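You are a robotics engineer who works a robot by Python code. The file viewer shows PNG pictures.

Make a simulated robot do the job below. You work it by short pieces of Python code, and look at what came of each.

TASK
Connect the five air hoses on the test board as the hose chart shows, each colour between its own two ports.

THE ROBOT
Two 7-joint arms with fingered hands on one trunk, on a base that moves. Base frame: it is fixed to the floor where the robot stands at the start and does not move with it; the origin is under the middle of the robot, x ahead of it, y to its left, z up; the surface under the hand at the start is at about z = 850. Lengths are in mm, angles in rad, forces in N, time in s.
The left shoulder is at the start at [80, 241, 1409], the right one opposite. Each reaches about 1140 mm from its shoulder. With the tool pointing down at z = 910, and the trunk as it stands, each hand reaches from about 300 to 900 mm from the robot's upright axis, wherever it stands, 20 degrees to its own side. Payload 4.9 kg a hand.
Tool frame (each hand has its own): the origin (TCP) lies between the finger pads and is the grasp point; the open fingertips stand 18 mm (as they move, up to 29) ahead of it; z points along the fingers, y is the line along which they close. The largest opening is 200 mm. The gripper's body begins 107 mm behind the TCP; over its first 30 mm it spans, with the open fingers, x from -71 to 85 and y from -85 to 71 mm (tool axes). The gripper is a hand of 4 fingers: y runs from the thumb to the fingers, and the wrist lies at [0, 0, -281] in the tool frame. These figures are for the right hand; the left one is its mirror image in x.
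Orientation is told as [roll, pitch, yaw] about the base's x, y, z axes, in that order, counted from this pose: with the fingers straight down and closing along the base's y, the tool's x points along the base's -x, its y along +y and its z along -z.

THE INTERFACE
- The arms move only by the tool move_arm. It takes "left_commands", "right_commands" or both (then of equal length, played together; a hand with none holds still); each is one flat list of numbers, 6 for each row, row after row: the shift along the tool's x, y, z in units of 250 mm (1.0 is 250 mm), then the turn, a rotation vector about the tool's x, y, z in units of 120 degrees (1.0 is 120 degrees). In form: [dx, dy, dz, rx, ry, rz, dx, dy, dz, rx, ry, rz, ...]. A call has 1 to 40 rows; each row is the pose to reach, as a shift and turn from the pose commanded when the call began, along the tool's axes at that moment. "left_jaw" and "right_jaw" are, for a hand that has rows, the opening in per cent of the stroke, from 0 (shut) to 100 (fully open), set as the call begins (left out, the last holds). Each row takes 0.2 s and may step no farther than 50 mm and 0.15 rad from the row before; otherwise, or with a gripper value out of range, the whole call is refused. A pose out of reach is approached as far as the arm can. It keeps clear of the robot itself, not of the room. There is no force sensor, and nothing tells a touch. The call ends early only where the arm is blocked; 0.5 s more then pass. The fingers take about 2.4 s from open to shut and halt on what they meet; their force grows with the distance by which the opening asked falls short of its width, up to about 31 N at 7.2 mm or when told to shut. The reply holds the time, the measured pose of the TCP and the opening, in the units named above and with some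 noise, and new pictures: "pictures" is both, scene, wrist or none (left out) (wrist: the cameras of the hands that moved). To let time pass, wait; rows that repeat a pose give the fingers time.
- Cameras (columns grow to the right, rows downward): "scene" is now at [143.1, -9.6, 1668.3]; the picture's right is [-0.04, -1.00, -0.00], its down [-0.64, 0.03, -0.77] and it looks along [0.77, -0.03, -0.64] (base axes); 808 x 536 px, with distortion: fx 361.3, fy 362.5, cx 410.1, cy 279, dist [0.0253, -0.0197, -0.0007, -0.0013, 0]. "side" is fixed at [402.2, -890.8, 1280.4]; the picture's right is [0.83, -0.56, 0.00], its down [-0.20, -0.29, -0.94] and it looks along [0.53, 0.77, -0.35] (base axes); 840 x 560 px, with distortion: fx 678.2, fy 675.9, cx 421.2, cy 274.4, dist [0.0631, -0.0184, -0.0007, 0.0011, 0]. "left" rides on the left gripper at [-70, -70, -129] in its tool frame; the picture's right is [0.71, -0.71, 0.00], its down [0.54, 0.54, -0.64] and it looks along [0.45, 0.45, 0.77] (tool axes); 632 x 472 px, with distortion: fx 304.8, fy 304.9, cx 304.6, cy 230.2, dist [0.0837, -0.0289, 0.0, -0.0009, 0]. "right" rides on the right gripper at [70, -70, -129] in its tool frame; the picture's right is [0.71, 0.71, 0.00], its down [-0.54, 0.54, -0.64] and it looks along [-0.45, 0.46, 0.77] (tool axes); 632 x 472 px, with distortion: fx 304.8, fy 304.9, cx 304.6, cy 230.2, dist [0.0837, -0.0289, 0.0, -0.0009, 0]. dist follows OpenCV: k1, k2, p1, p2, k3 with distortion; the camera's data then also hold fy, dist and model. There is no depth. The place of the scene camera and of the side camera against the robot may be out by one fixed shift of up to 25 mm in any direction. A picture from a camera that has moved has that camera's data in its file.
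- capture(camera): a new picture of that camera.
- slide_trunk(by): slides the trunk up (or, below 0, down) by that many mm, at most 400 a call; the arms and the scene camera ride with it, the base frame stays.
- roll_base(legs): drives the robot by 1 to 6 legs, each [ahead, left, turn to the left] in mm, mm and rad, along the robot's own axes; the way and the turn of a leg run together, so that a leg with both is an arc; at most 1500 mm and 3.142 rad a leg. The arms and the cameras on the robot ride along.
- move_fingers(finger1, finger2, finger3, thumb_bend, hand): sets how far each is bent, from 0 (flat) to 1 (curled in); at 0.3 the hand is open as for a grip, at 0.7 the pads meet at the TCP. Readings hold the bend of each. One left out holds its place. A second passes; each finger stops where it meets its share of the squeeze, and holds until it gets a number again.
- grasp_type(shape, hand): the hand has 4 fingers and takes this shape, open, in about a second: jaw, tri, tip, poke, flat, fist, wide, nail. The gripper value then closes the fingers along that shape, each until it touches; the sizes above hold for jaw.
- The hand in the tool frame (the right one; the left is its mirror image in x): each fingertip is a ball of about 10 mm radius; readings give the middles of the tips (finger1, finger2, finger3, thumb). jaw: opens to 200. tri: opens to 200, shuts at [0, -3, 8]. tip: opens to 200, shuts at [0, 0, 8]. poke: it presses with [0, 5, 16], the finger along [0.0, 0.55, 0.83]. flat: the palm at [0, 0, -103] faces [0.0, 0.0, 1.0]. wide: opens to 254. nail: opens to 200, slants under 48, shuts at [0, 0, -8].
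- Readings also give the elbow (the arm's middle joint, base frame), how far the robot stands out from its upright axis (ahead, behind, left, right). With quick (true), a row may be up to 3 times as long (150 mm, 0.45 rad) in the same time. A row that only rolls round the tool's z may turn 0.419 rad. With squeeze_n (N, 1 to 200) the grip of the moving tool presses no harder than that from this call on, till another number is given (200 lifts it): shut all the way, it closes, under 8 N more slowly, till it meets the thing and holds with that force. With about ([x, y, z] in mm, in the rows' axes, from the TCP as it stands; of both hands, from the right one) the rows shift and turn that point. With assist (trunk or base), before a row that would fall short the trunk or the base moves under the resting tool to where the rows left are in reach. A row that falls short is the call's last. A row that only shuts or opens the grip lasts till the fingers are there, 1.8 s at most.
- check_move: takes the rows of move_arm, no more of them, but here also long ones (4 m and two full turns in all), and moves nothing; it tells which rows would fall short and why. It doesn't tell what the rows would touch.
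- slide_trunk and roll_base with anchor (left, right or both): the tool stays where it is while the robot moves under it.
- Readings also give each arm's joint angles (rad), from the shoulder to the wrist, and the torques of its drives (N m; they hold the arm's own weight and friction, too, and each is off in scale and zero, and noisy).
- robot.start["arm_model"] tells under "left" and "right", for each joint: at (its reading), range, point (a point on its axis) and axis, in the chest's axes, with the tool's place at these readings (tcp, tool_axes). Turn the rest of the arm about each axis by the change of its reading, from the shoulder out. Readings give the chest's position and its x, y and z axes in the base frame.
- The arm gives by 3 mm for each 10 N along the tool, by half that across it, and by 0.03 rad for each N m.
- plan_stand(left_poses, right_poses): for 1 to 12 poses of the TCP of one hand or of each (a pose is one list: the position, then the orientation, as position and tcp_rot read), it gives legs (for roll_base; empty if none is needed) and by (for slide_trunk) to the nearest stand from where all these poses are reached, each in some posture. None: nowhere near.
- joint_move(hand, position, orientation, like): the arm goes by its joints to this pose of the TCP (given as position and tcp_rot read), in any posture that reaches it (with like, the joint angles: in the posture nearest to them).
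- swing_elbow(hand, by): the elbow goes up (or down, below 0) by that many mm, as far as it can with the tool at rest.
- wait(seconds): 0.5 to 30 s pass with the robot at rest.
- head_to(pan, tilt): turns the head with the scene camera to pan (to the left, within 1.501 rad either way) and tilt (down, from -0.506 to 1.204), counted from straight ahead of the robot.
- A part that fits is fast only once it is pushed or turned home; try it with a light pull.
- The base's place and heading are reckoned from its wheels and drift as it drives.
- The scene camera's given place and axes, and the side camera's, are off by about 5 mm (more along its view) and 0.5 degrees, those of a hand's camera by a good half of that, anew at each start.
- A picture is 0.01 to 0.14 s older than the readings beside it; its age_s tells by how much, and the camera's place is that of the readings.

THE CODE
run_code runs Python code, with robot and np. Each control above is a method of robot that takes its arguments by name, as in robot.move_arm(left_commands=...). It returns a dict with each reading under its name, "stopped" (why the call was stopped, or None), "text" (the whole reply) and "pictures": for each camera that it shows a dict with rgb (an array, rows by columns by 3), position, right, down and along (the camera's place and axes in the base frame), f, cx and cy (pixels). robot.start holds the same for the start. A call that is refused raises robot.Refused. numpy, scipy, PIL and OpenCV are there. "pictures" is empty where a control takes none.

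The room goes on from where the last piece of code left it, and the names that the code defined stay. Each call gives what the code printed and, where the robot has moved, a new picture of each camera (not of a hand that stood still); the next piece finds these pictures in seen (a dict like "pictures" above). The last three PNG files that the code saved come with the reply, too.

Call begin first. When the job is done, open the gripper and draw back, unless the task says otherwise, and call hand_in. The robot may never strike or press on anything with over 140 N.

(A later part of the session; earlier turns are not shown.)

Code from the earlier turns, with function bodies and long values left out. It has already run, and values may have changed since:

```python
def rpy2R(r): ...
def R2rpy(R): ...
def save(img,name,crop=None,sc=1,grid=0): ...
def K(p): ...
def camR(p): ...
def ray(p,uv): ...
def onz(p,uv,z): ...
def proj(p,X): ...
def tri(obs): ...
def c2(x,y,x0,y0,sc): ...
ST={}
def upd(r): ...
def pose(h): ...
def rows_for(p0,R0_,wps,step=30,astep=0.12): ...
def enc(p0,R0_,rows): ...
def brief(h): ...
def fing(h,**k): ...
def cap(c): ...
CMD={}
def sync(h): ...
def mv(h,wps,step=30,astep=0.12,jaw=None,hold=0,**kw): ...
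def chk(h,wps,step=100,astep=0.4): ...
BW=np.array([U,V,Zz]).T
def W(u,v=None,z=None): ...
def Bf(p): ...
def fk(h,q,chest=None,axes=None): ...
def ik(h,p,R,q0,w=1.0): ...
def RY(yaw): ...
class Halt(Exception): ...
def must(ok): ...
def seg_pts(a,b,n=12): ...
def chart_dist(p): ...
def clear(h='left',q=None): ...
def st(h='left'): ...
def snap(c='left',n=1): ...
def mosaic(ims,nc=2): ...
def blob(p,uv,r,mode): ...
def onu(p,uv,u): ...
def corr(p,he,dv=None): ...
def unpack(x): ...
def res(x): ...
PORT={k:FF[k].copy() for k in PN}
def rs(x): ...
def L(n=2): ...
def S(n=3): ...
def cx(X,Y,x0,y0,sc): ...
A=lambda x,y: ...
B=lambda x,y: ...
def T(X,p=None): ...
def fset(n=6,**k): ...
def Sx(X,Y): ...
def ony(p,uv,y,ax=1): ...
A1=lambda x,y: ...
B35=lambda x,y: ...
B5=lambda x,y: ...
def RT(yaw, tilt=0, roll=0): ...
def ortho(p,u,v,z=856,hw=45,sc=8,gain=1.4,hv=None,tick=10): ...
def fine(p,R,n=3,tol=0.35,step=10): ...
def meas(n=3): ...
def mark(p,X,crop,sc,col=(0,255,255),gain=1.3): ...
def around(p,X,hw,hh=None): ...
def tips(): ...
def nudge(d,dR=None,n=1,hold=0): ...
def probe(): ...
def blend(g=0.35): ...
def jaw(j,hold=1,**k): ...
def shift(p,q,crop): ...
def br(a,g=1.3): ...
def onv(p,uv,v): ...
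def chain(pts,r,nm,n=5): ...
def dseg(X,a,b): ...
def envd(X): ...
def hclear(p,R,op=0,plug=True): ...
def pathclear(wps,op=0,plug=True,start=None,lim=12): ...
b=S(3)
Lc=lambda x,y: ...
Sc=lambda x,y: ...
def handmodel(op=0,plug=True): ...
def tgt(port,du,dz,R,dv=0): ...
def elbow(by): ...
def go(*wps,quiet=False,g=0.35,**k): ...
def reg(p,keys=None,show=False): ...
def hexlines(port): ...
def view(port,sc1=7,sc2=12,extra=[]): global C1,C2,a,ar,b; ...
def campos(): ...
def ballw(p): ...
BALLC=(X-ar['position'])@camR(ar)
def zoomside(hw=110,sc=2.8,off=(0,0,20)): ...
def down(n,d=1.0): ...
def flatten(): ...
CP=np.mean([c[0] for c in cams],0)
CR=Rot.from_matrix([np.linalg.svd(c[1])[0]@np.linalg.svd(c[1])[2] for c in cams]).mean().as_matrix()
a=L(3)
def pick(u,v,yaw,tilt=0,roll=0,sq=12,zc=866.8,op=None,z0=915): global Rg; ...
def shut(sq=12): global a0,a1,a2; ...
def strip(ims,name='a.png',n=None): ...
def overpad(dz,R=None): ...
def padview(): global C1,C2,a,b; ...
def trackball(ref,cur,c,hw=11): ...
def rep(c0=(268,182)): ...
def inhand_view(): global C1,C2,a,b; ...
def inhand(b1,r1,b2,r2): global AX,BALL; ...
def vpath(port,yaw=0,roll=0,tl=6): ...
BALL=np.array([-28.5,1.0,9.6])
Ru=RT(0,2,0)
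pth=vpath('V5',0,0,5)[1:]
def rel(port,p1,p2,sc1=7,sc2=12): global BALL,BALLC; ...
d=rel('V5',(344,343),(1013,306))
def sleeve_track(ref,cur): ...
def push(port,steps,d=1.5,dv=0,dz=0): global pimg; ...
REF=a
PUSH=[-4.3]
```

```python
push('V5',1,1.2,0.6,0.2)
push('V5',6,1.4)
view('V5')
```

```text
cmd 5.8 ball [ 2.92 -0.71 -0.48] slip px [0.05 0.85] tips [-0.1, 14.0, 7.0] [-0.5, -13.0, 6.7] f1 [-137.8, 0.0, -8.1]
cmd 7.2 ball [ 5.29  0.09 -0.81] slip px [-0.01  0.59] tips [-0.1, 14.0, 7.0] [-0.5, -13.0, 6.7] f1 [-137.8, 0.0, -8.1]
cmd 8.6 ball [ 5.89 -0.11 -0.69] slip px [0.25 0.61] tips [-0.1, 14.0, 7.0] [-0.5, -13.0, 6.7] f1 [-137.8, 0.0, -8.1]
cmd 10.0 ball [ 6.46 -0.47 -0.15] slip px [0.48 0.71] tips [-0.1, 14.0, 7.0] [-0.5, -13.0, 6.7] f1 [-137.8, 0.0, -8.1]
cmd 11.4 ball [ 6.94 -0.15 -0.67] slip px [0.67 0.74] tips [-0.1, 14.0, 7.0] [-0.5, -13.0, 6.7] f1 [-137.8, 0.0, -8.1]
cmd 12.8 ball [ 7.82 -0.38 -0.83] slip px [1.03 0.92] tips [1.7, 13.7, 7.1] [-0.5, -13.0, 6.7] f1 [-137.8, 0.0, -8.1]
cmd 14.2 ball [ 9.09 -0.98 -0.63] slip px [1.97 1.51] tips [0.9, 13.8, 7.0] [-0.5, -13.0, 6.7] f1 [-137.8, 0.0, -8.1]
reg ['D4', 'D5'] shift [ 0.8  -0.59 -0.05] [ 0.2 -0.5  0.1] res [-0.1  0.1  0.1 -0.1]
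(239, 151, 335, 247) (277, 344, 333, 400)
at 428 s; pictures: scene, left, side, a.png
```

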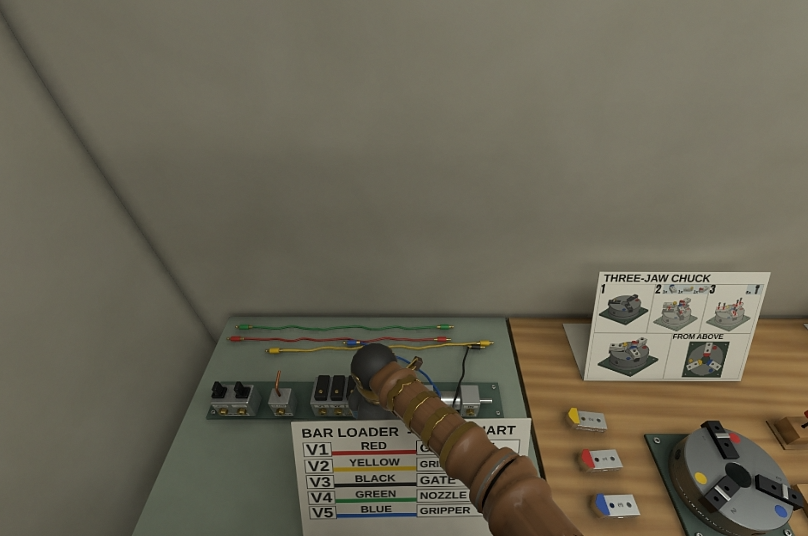

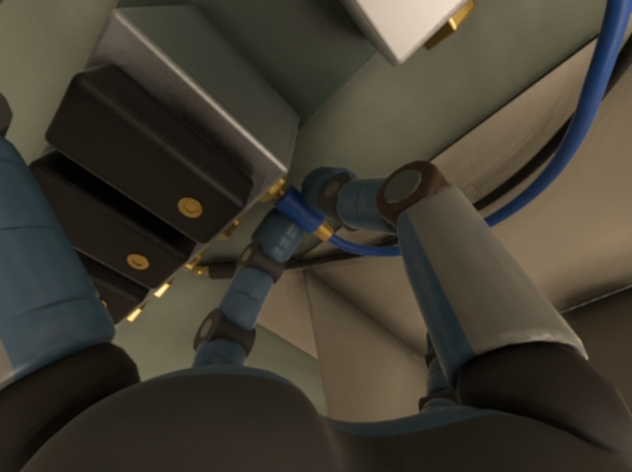

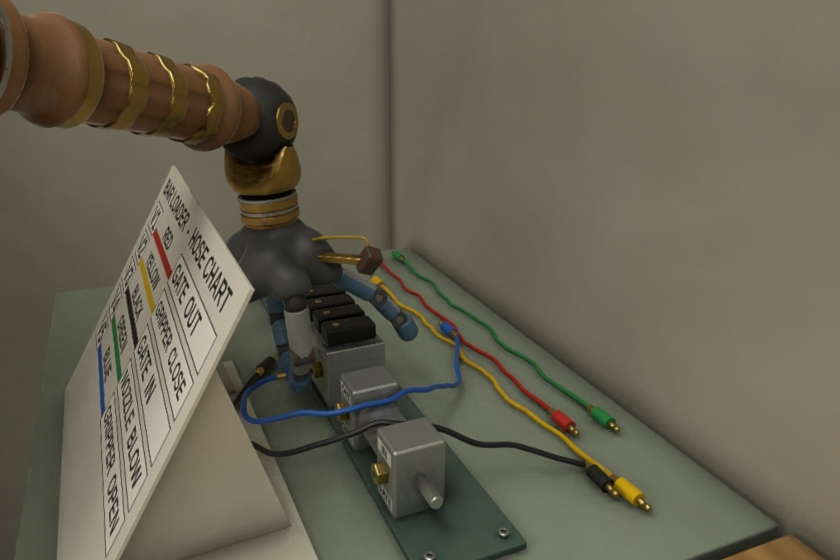

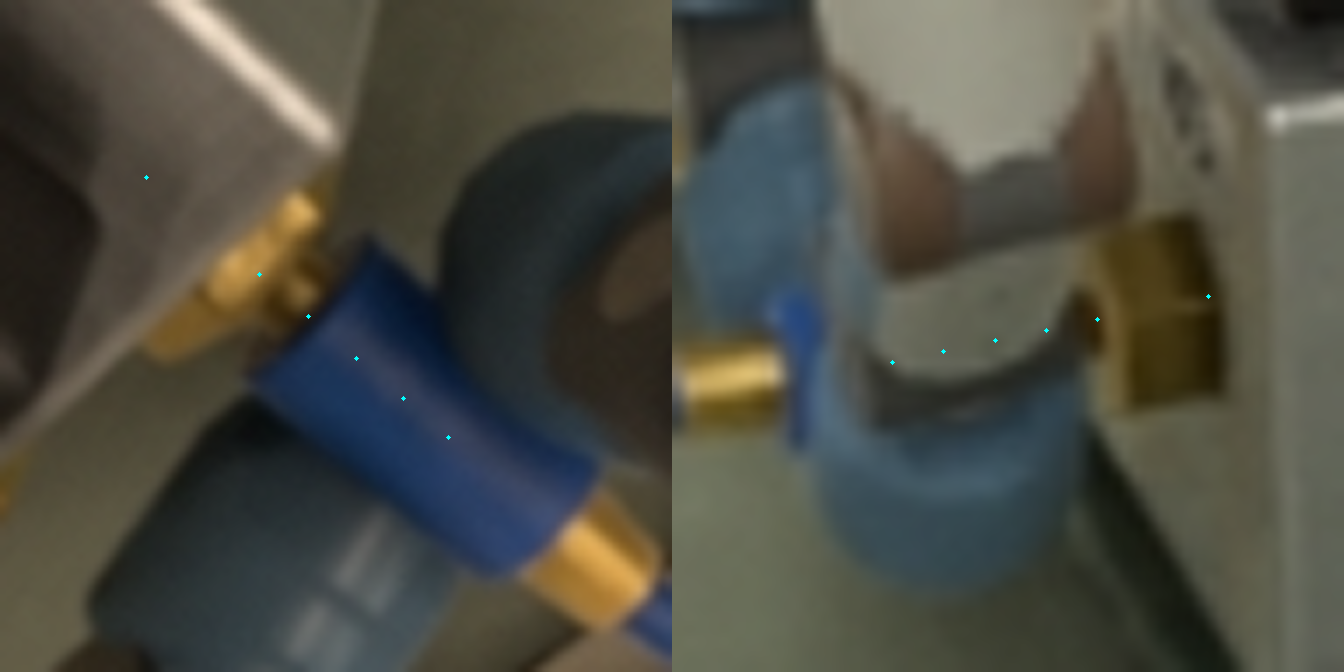

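```python
def force(base=np.array([-0.08,-0.05,0.05])):
    q=ST['left_joint angles']; p,R,P=fk('left',q); tau=np.array(ST['left_joint torques'])[4:]-base
    J=[]
    for j in (4,5):
        q2=np.array(q,float);q2[j]+=1e-3; J.append((fk('left',q2)[0]-p)/1e-3/1000)
    J=np.array(J); return Bf(np.linalg.pinv(J)@tau[:2]).round(1)
print(ST['left_joint torques'],force(),Bf(pose('left')[0]),Bf(CMD['left'][0]),np.degrees(R2rpy(BW.T@pose('left')[1])))
```

```text
[2.37, 20.42, -16.25, 6.38, 1.29, 3.2, 0.07] [12.   3.8  1. ] [ 698.139 -109.602  900.5  ] [ 703.305 -109.745  901.7  ] [-0.172 -4.469 -0.299]
at 428 s; pictures: none, as the robot has not moved
```

```python
def push(port,steps,d=1.5,dv=0,dz=0,fmax=24,smax=6):
    global pimg
    for i in range(steps):
        nudge((d,dv,dz),hold=1); pimg=L(1); p=reg(pimg) if port[0]=='V' else pimg
        PUSH[0]+=d; sl=sleeve_track(REF,pimg); f=force(); bw=ballw(p)-Bf(PORT[port])
        print('cmd %.1f'%PUSH[0],'hand',bw.round(1),'plug %.1f'%(bw[0]-0.53*(sl@[.75,.66])),'slip',sl,'F',f)
        if not np.linalg.norm(sl)<smax: print('slip!'); break
        if abs(f[0])>fmax and f[0]*d>0: print('force'); break
push('V5',4,1.3)
view('V5')
```

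```text
cmd 15.5 hand [10.  -1.7  0.5] plug 8.3 slip [2.76 1.9 ] F [12.4  3.6  1. ]
cmd 16.8 hand [11.  -1.1 -0.6] plug 9.4 slip [2.63 1.58] F [13.5  4.   1.1]
cmd 18.1 hand [12.  -2.4  0.8] plug 10.3 slip [2.93 1.78] F [13.7  3.2  1.1]
cmd 19.4 hand [13.4 -2.   0.1] plug 10.1 slip [5.33 3.37] F [14.4  3.2  1.1]
slip!
reg ['D3', 'D4', 'D5'] shift [ 1.47 -3.32  0.75] [-0.2 -1.7  1.1] res [-4.5  0.1  0.3 -0.1  0.2 -0. ]
(244, 157, 340, 253) (277, 344, 333, 400)
at 430 s; pictures: scene, left, side, a.png
```

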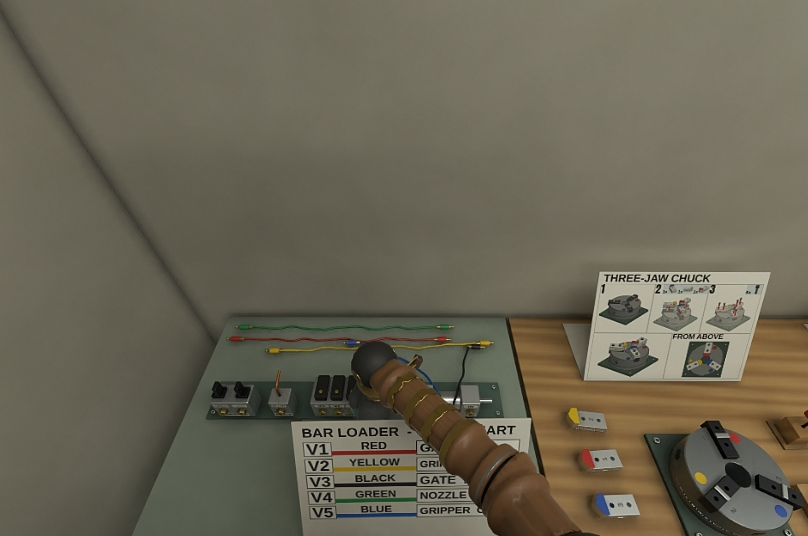

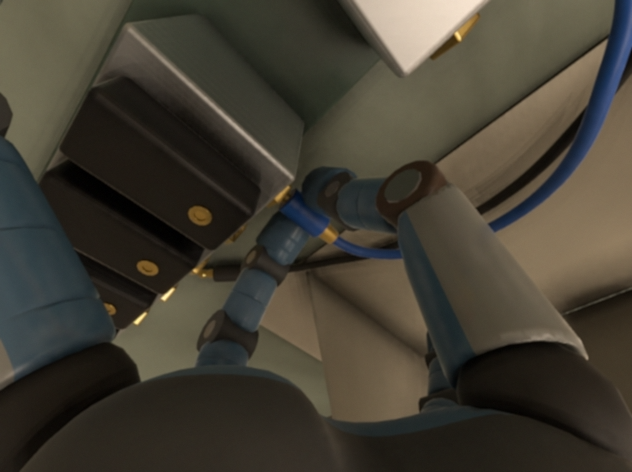

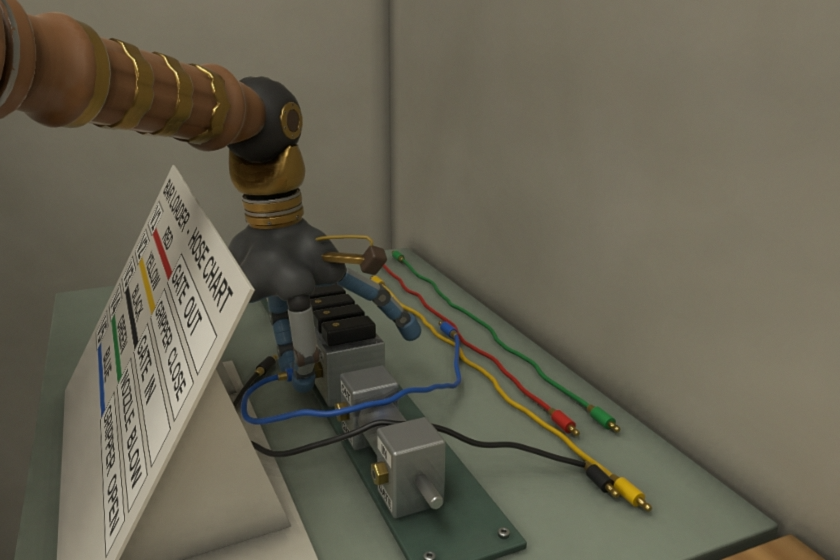

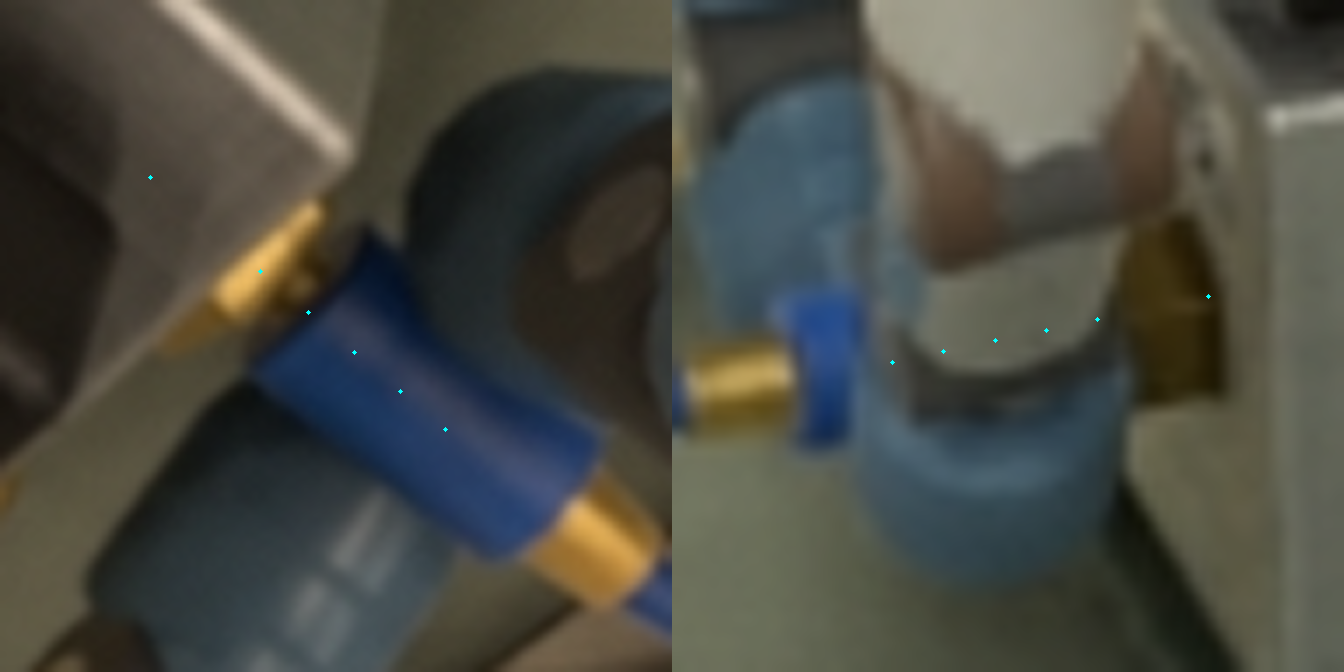

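```python
def ferr(c0,n=3):
    b=S(n); return blob(b,c0,5,'brass')
def pulltest(c0,steps,d=-1.5,fmax=8):
    c=ferr(c0); print('start',c.round(2))
    for i in range(steps):
        nudge((d,0,0),hold=1); PUSH[0]+=d; c1=ferr(c); f=force(); print('cmd %.1f'%PUSH[0],'ferrule dpx',(c1-c).round(2),'F',f,'slip',sleeve_track(REF,L(1)))
        if f[0]*np.sign(d)>fmax: break
pulltest((282,376),8)
view('V5')
```

```text
start [282.26 375.71]
cmd 17.9 ferrule dpx [0.06 0.61] F [11.7  3.1  1. ] slip [5.47 3.4 ]
cmd 16.4 ferrule dpx [ 0.04 -0.04] F [9.8 3.3 0.8] slip [4.9 2.7]
cmd 14.9 ferrule dpx [-0.03  0.04] F [7.1 3.6 0.6] slip [4.22 2.48]
cmd 13.4 ferrule dpx [-0.03 -0.16] F [5.  2.8 0.4] slip [3.65 1.97]
cmd 11.9 ferrule dpx [-0.24 -0.33] F [1.9 2.7 0.2] slip [4.48 2.98]
cmd 10.4 ferrule dpx [-0.43 -0.31] F [-0.   1.4 -0. ] slip [4.3  2.89]
cmd 8.9 ferrule dpx [-0.48 -0.44] F [-2.7  1.1 -0.3] slip [3.56 2.51]
cmd 7.4 ferrule dpx [-0.67 -0.81] F [-5.4  0.2 -0.5] slip [3.25 2.32]
reg ['D4', 'D5'] shift [ 0.12 -0.37  0.19] [-0.1 -0.1 -0.1] res [-0.   0.1  0.  -0.1]
(242, 152, 338, 248) (277, 344, 333, 400)
at 434 s; pictures: scene, side, a.png
```

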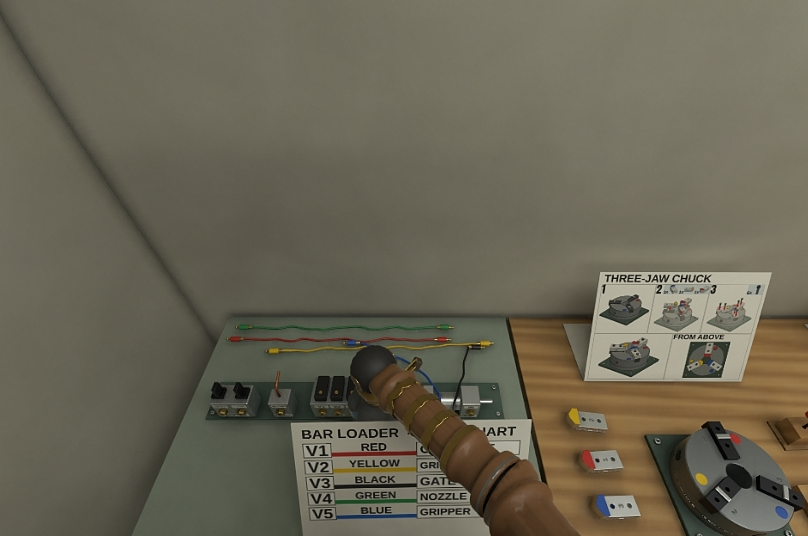

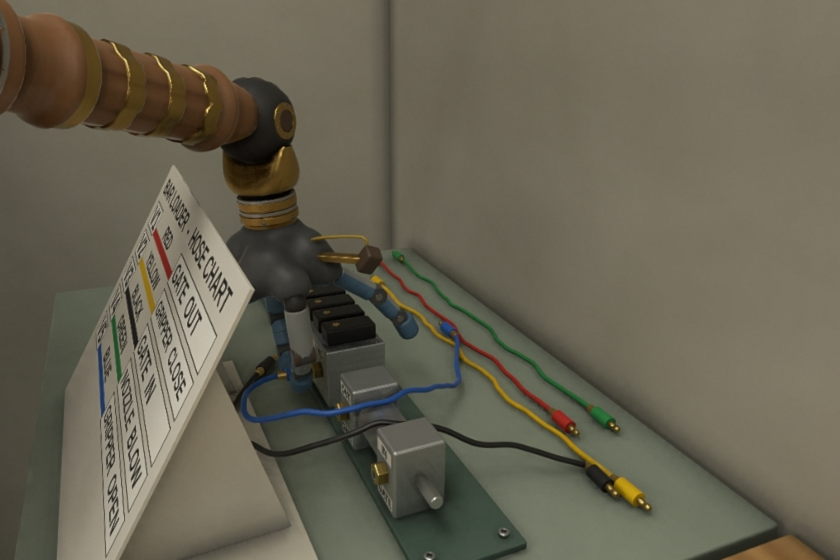

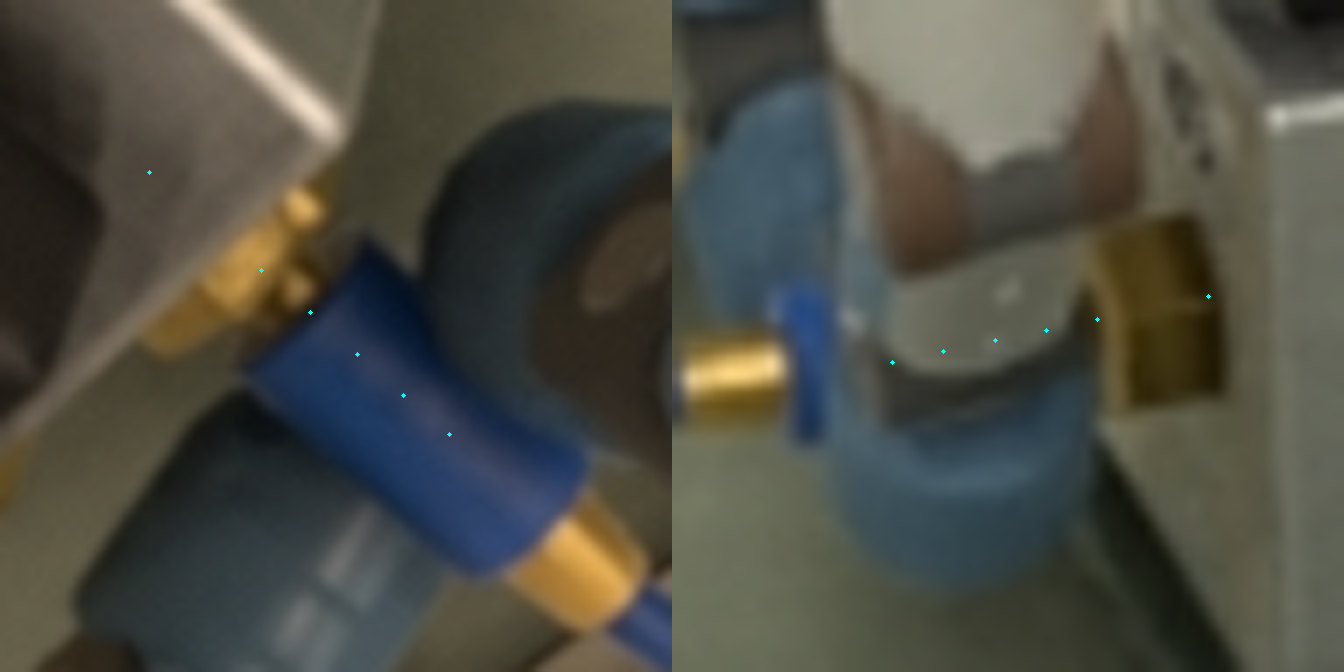

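```python
pulltest((281.6,375),4,-1.3,fmax=10.5)
view('V5')
```

```text
start [281.62 374.89]
cmd 6.1 ferrule dpx [-0.06 -0.07] F [-5.6  0.2 -0.5] slip [1.99 1.33]
cmd 4.8 ferrule dpx [-0.28 -0.06] F [-6.  -0.  -0.6] slip [0.93 0.61]
cmd 3.5 ferrule dpx [-0.45 -0.2 ] F [-6.5 -0.3 -0.6] slip [-0.06 -0.09]
cmd 2.2 ferrule dpx [-0.78 -0.46] F [-7.5 -0.7 -0.7] slip [-0.9  -0.84]
reg ['D4', 'D5'] shift [ 0.33 -2.02 -0.93] [0.3 0.3 0. ] res [-0.   0.1  0.1 -0.2]
(236, 146, 332, 242) (277, 344, 333, 400)
at 436 s; pictures: scene, left, side, a.png
```

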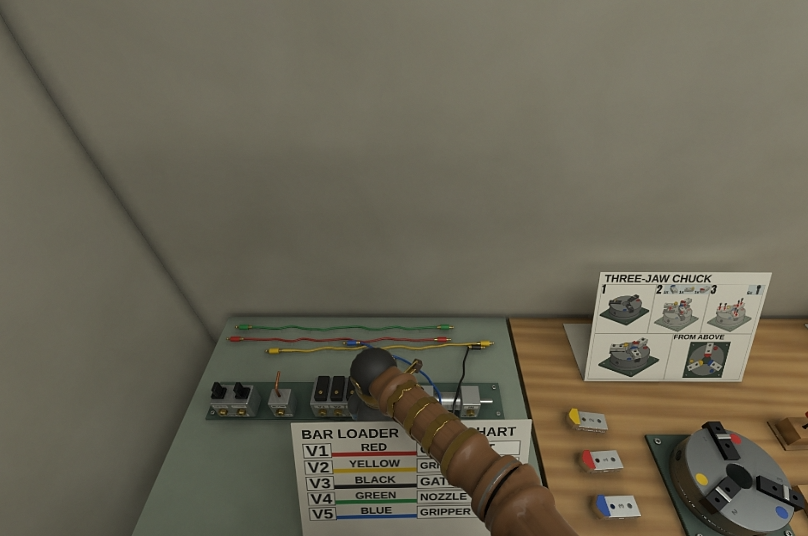

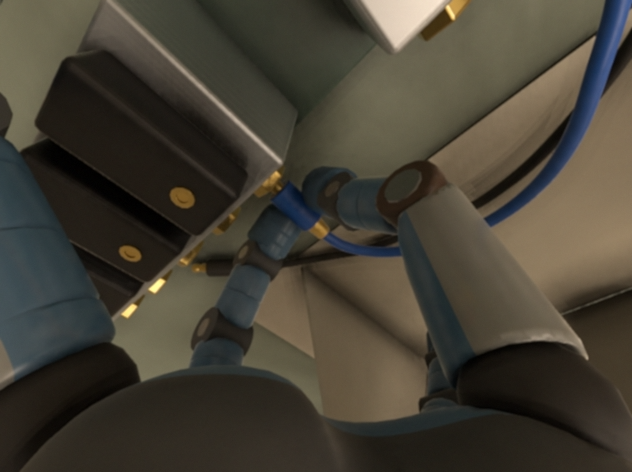

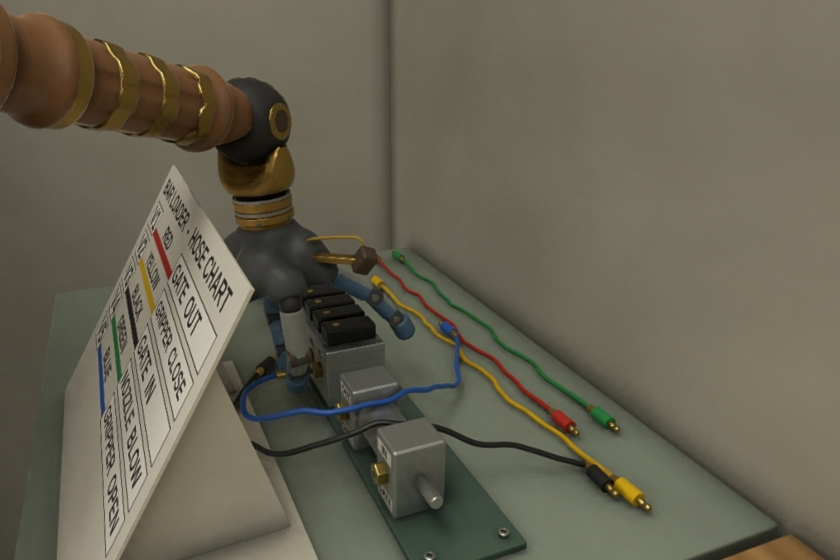

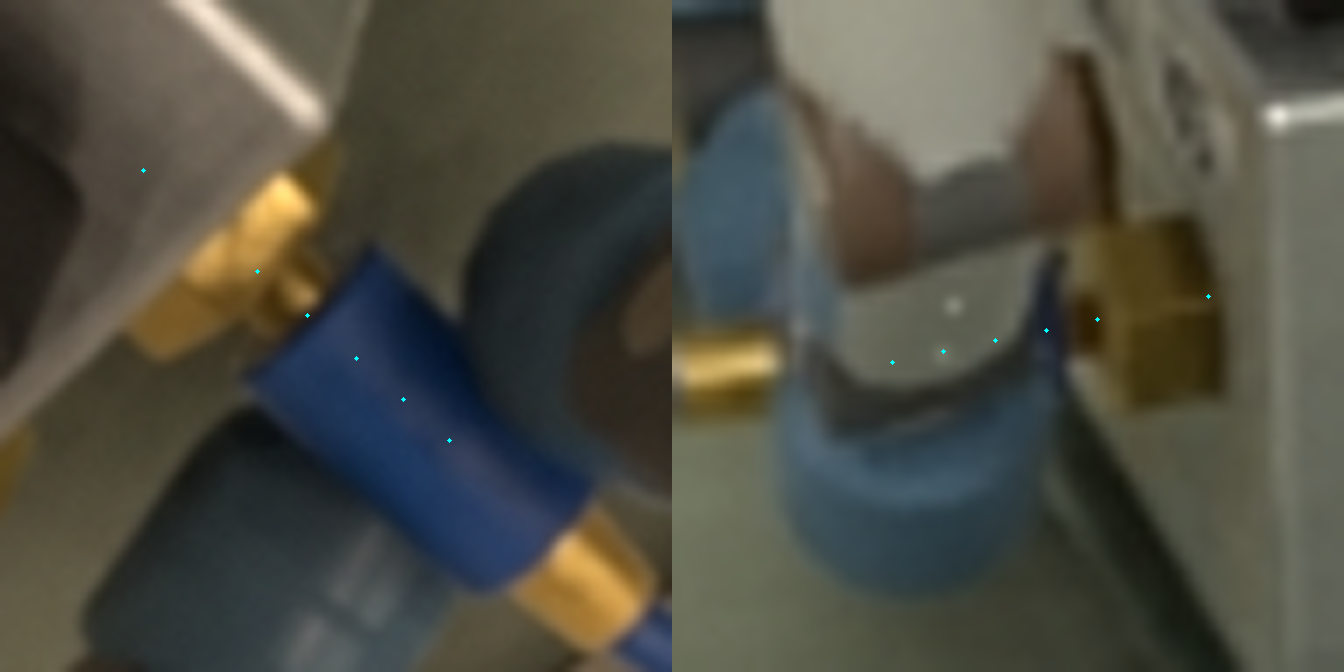

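```python
nudge((3.5,0,0),hold=1); print(force())
jaw(11,6); st(); print(force())
c0=ferr((281,374.5)); print('free ferrule',c0)
a=reg(L(2),['D4','D5']); X=Bf(a['position']+camR(a)@(-CR.T@CP)); print('tcp rel port',X-Bf(PORT['V5']))
d=Bf(PORT['V5'])+[-39.5,0,9]-X; nudge(d,n=4,hold=2); st(); print(force())
view('V5')
```

```text
[-2.5  0.1 -0.2]
w 22.2 [0.0, 0.66, 0.0, 0.65] [[-145.8, -0.3, -13.2], [0.1, 21.2, 7.7], [144.4, -0.3, -11.5], [-0.5, -20.8, 7.8]]
uvz [ 694.5 -108.9  901.8] rpy [-0.1 -5.  -0.1] q [-1.51  1.18  2.11  2.02 -0.9  -1.24  0.84] elb [ 346. -332. 1314.] {'fore': 28, 'upper': 265, 'wrist': 15, 'palm': 29, 'cam': 133} t 438.6
[ 0.4 -0.2  0. ]
free ferrule [281.089 375.511]
tcp rel port [-23.225  -0.728   5.865]
uvz [ 678.7 -108.1  906.5] rpy [-0.1 -5.1 -0. ] q [-1.54  1.18  2.13  2.06 -0.88 -1.24  0.83] elb [ 334. -338. 1316.] {'fore': 24, 'upper': 278, 'wrist': -1, 'palm': 13, 'cam': 117} t 440.3
[-0.5  0.1 -0. ]
reg ['D4', 'D5'] shift [ 0.58 -2.17 -0.04] [ 0.2 -0.3  0.3] res [-0.2  0.2  0.2 -0.2]
(215, 120, 311, 216) (277, 344, 333, 400)
at 440 s; pictures: scene, left, side, a.png
```

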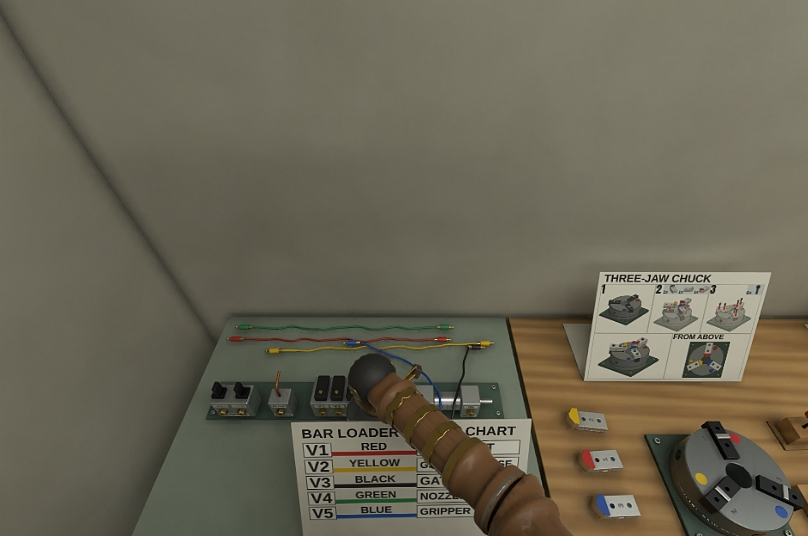

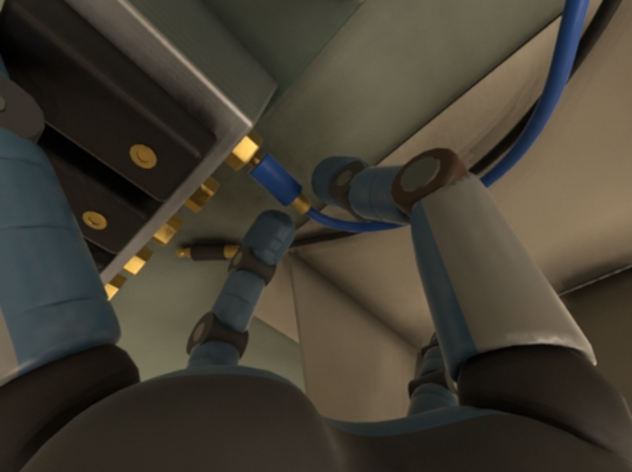

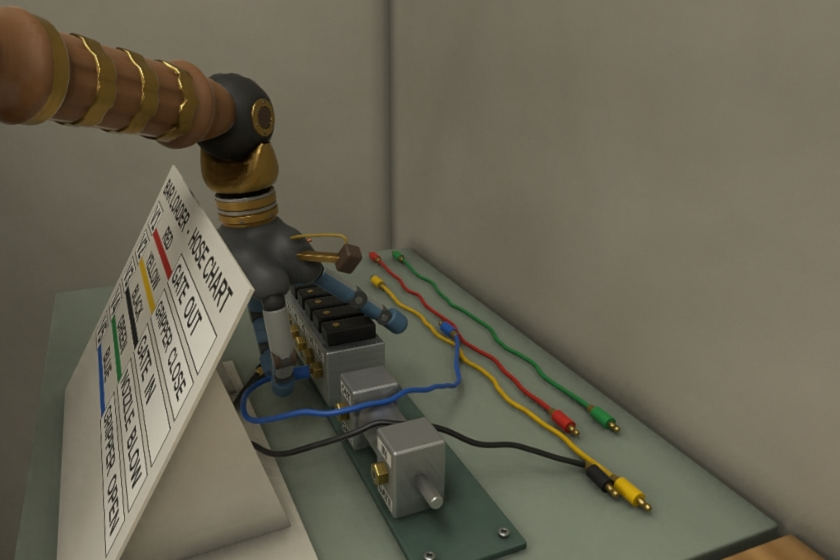

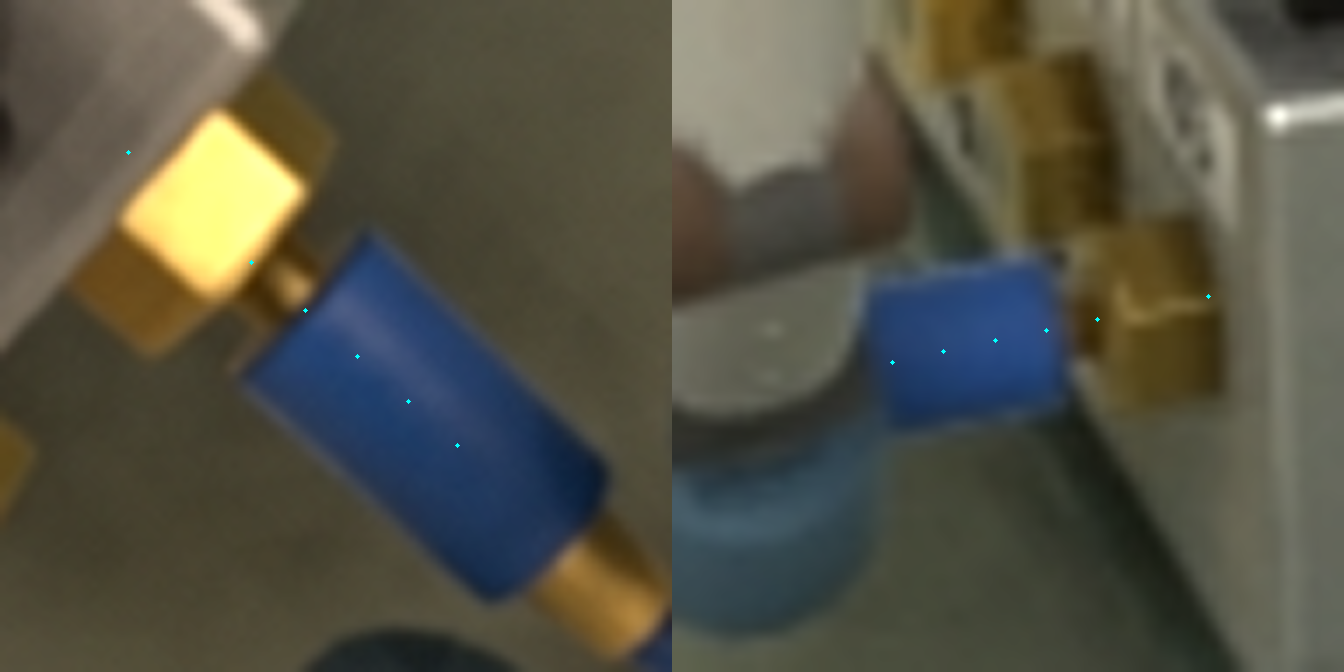

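```python
nudge((0,0,-1),hold=1)
jaw(6,4)
fset(finger2=0.70,thumb_bend=0.70); print(force())
b0=S(4); a0=L(1)
for i in range(12):
    nudge((1.6,0,0),hold=1); f=force(); b1=S(3)
    print(i,f,'sleeve front dpx',shift(b0,b1,(303,362,314,381)).round(2),ST['left_fingertips'][1],ST['left_fingertips'][3],Bf(pose('left')[0]).round(1))
    if f[0]>25: break
view('V5')
```

```text
w 12.5 [0.0, 0.68, 0.0, 0.68] [[-147.8, -0.1, -15.2], [-0.4, 15.3, 8.2], [146.2, 0.1, -13.1], [-0.1, -15.4, 7.8]]
bend [0.0, 0.67, 0.0, 0.7] [[-147.8, -0.1, -15.2], [0.0, 13.5, 10.9], [146.2, 0.1, -13.1], [-0.1, -8.6, 8.5]]
[-3.8  1.7 -0.4]
0 [-1.1  2.  -0.1] sleeve front dpx [-0.01  0.05] [0.0, 13.5, 10.9] [-0.1, -8.6, 8.5] [ 680.1 -108.8  906.1]
1 [0.9 2.4 0.1] sleeve front dpx [0.02 0.08] [0.0, 13.5, 10.9] [-0.1, -8.6, 8.5] [ 680.5 -108.7  906.1]
2 [4.8 0.6 0.5] sleeve front dpx [0.03 0.17] [0.3, 11.0, 9.3] [-0.6, -12.7, 9.6] [ 682.1 -108.1  905.7]
3 [7.3 3.2 0.7] sleeve front dpx [0.11 0.23] [-0.1, 13.3, 8.6] [0.2, -10.5, 9.1] [ 681.6 -110.   904.6]
4 [10.3  3.4  0.9] sleeve front dpx [0.11 0.23] [1.2, 13.9, 9.8] [0.2, -10.5, 9.1] [ 681.7 -109.8  904.5]
5 [13.3  3.4  1.2] sleeve front dpx [0.06 0.22] [1.2, 13.9, 9.8] [0.2, -10.5, 9.1] [ 682.  -111.5  905.2]
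6 [14.2  2.7  1.2] sleeve front dpx [0.06 0.34] [2.2, 10.9, 8.4] [0.1, -12.5, 8.7] [ 684.1 -108.7  904.2]
7 [16.6  3.2  1.4] sleeve front dpx [0.07 0.3 ] [1.6, 12.6, 9.7] [-0.4, -11.6, 9.5] [ 683.9 -109.   904.4]
8 [13.7  4.3  1.1] sleeve front dpx [0.06 0.24] [3.9, 13.5, 10.3] [0.1, -12.5, 9.5] [ 686.9 -109.2  906. ]
9 [15.2  4.9  1.2] sleeve front dpx [0.   0.23] [5.4, 12.5, 9.4] [0.5, -10.9, 9.9] [ 688.  -111.   905.9]
10 [15.8  4.2  1.3] sleeve front dpx [0.   0.19] [6.1, 13.7, 9.3] [0.0, -10.5, 8.7] [ 690.5 -110.5  906.5]
11 [16.1  4.6  1.3] sleeve front dpx [0.08 0.27] [6.5, 14.4, 9.9] [0.0, -10.5, 8.7] [ 690.6 -110.3  906.2]
reg ['D4', 'D5'] shift [ 1.77 -1.16 -0.61] [ 0.5 -0.6  0.1] res [-0.   0.1  0.  -0.1]
(229, 137, 325, 233) (277, 344, 333, 400)
at 452 s; pictures: scene, left, side, a.png
```

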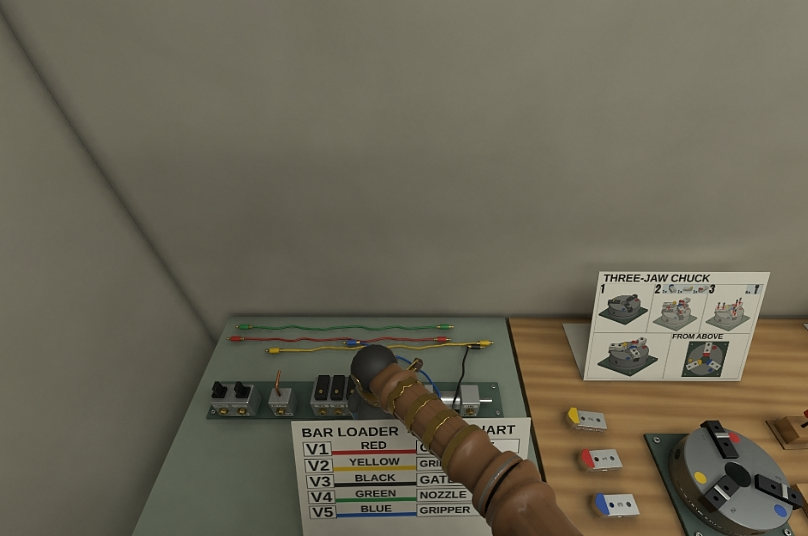

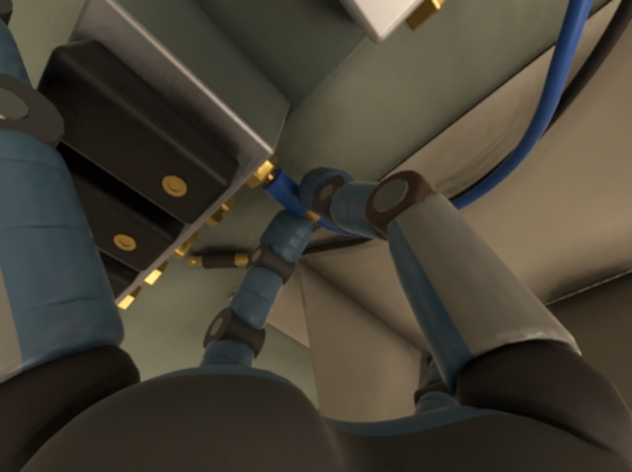

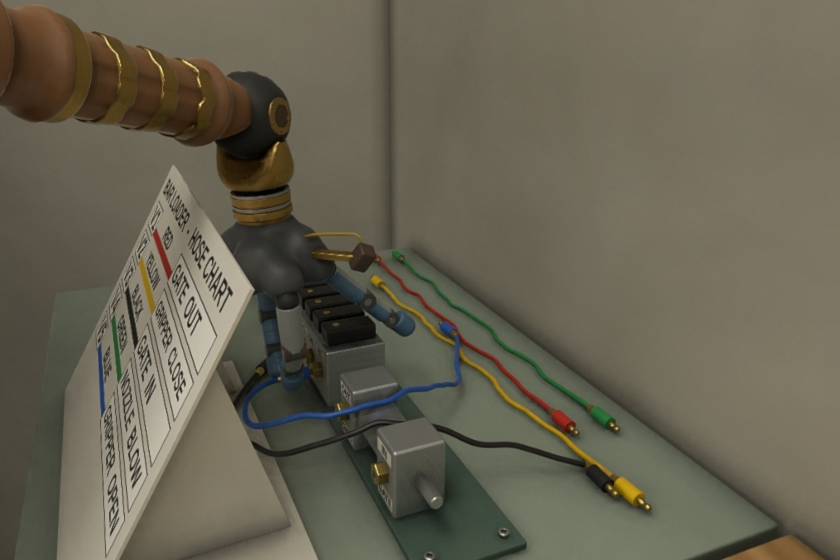

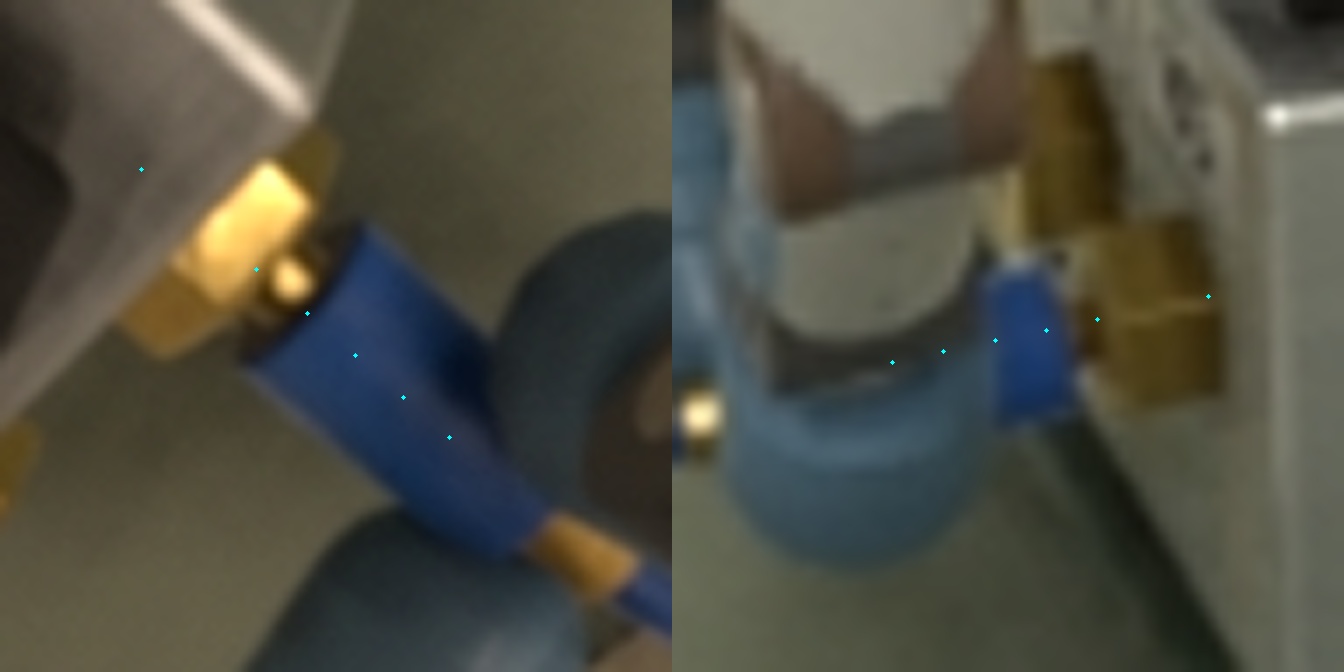

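```python
nudge((-12,0,0),n=4,hold=1); print(force())
jaw(12,6)
blend(0.7);blend(0.7)
def retreat(port,yaw=0,roll=0,tl=5,op=7):
    global BALL
    BALL=np.array([-28.,0,8.5])
    p=vpath(port,yaw,roll,tl)[::-1][1:]
    p[0]=((max(p[0][0][0],Bf(CMD['left'][0])[0]),p[0][0][1],p[0][0][2]+4),p[0][1])
    p[1]=((max(p[1][0][0],p[0][0][0]),p[1][0][1],p[1][0][2]+2),p[1][1])
    for i in (2,3,4): p[i]=((max(p[i][0][0]+3,p[1][0][0]),p[i][0][1],p[i][0][2]),p[i][1])
    print('clear',pathclear(p,op=op,plug=False,lim=5))
    go(*p,step=8)
retreat('V5')
go(((800,-110,1030),RT(0,0)),((900,-10,1040),RT(90,0)))
a=L(3); save(ortho(a,935,-40,860,hw=70,hv=90,sc=6),'a.png')
b=S(3); save(br(b['rgb'],1.5),'b.png',(240,330,360,430),8,20)
```

```text
[0.9 4.1 0.1]
w 24.1 [0.0, 0.65, 0.0, 0.65] [[-146.4, 0.1, -13.8], [0.1, 21.9, 7.7], [146.2, 0.1, -13.1], [-0.2, -21.4, 8.5]]
[ 685.4 -110.4  919.6] {'f1-sol': 3.4}
[ 686.8 -110.4  931.1] {}
[ 696.  -110.4  941.1] {}
[ 700.  -110.4  957.1] {}
[ 708.  -110.4  969.1] {}
[ 721.  -110.4  977.1] {}
[ 734.  -110.4  988.1] {}
clear 3.359602875058636
uvz [ 733.9 -110.4  988.1] rpy [ 0.  -1.9  0. ] q [-1.41  1.27  1.94  2.03 -1.11 -1.37  0.85] elb [ 394. -342. 1359.] {'fore': 122, 'upper': 262, 'wrist': 72, 'palm': 38, 'cam': 155} t 462.0
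uvz [ 900.   -11.1 1039.4] rpy [ 0.  0. 90.] q [-0.93  1.42  1.82  1.67 -1.39 -1.34  2.36] elb [ 583. -259. 1422.] {'fore': 231, 'upper': 242, 'wrist': 253, 'palm': 214, 'cam': 331} t 466.7
at 467 s; pictures: scene, left, side, a.png, b.png
```

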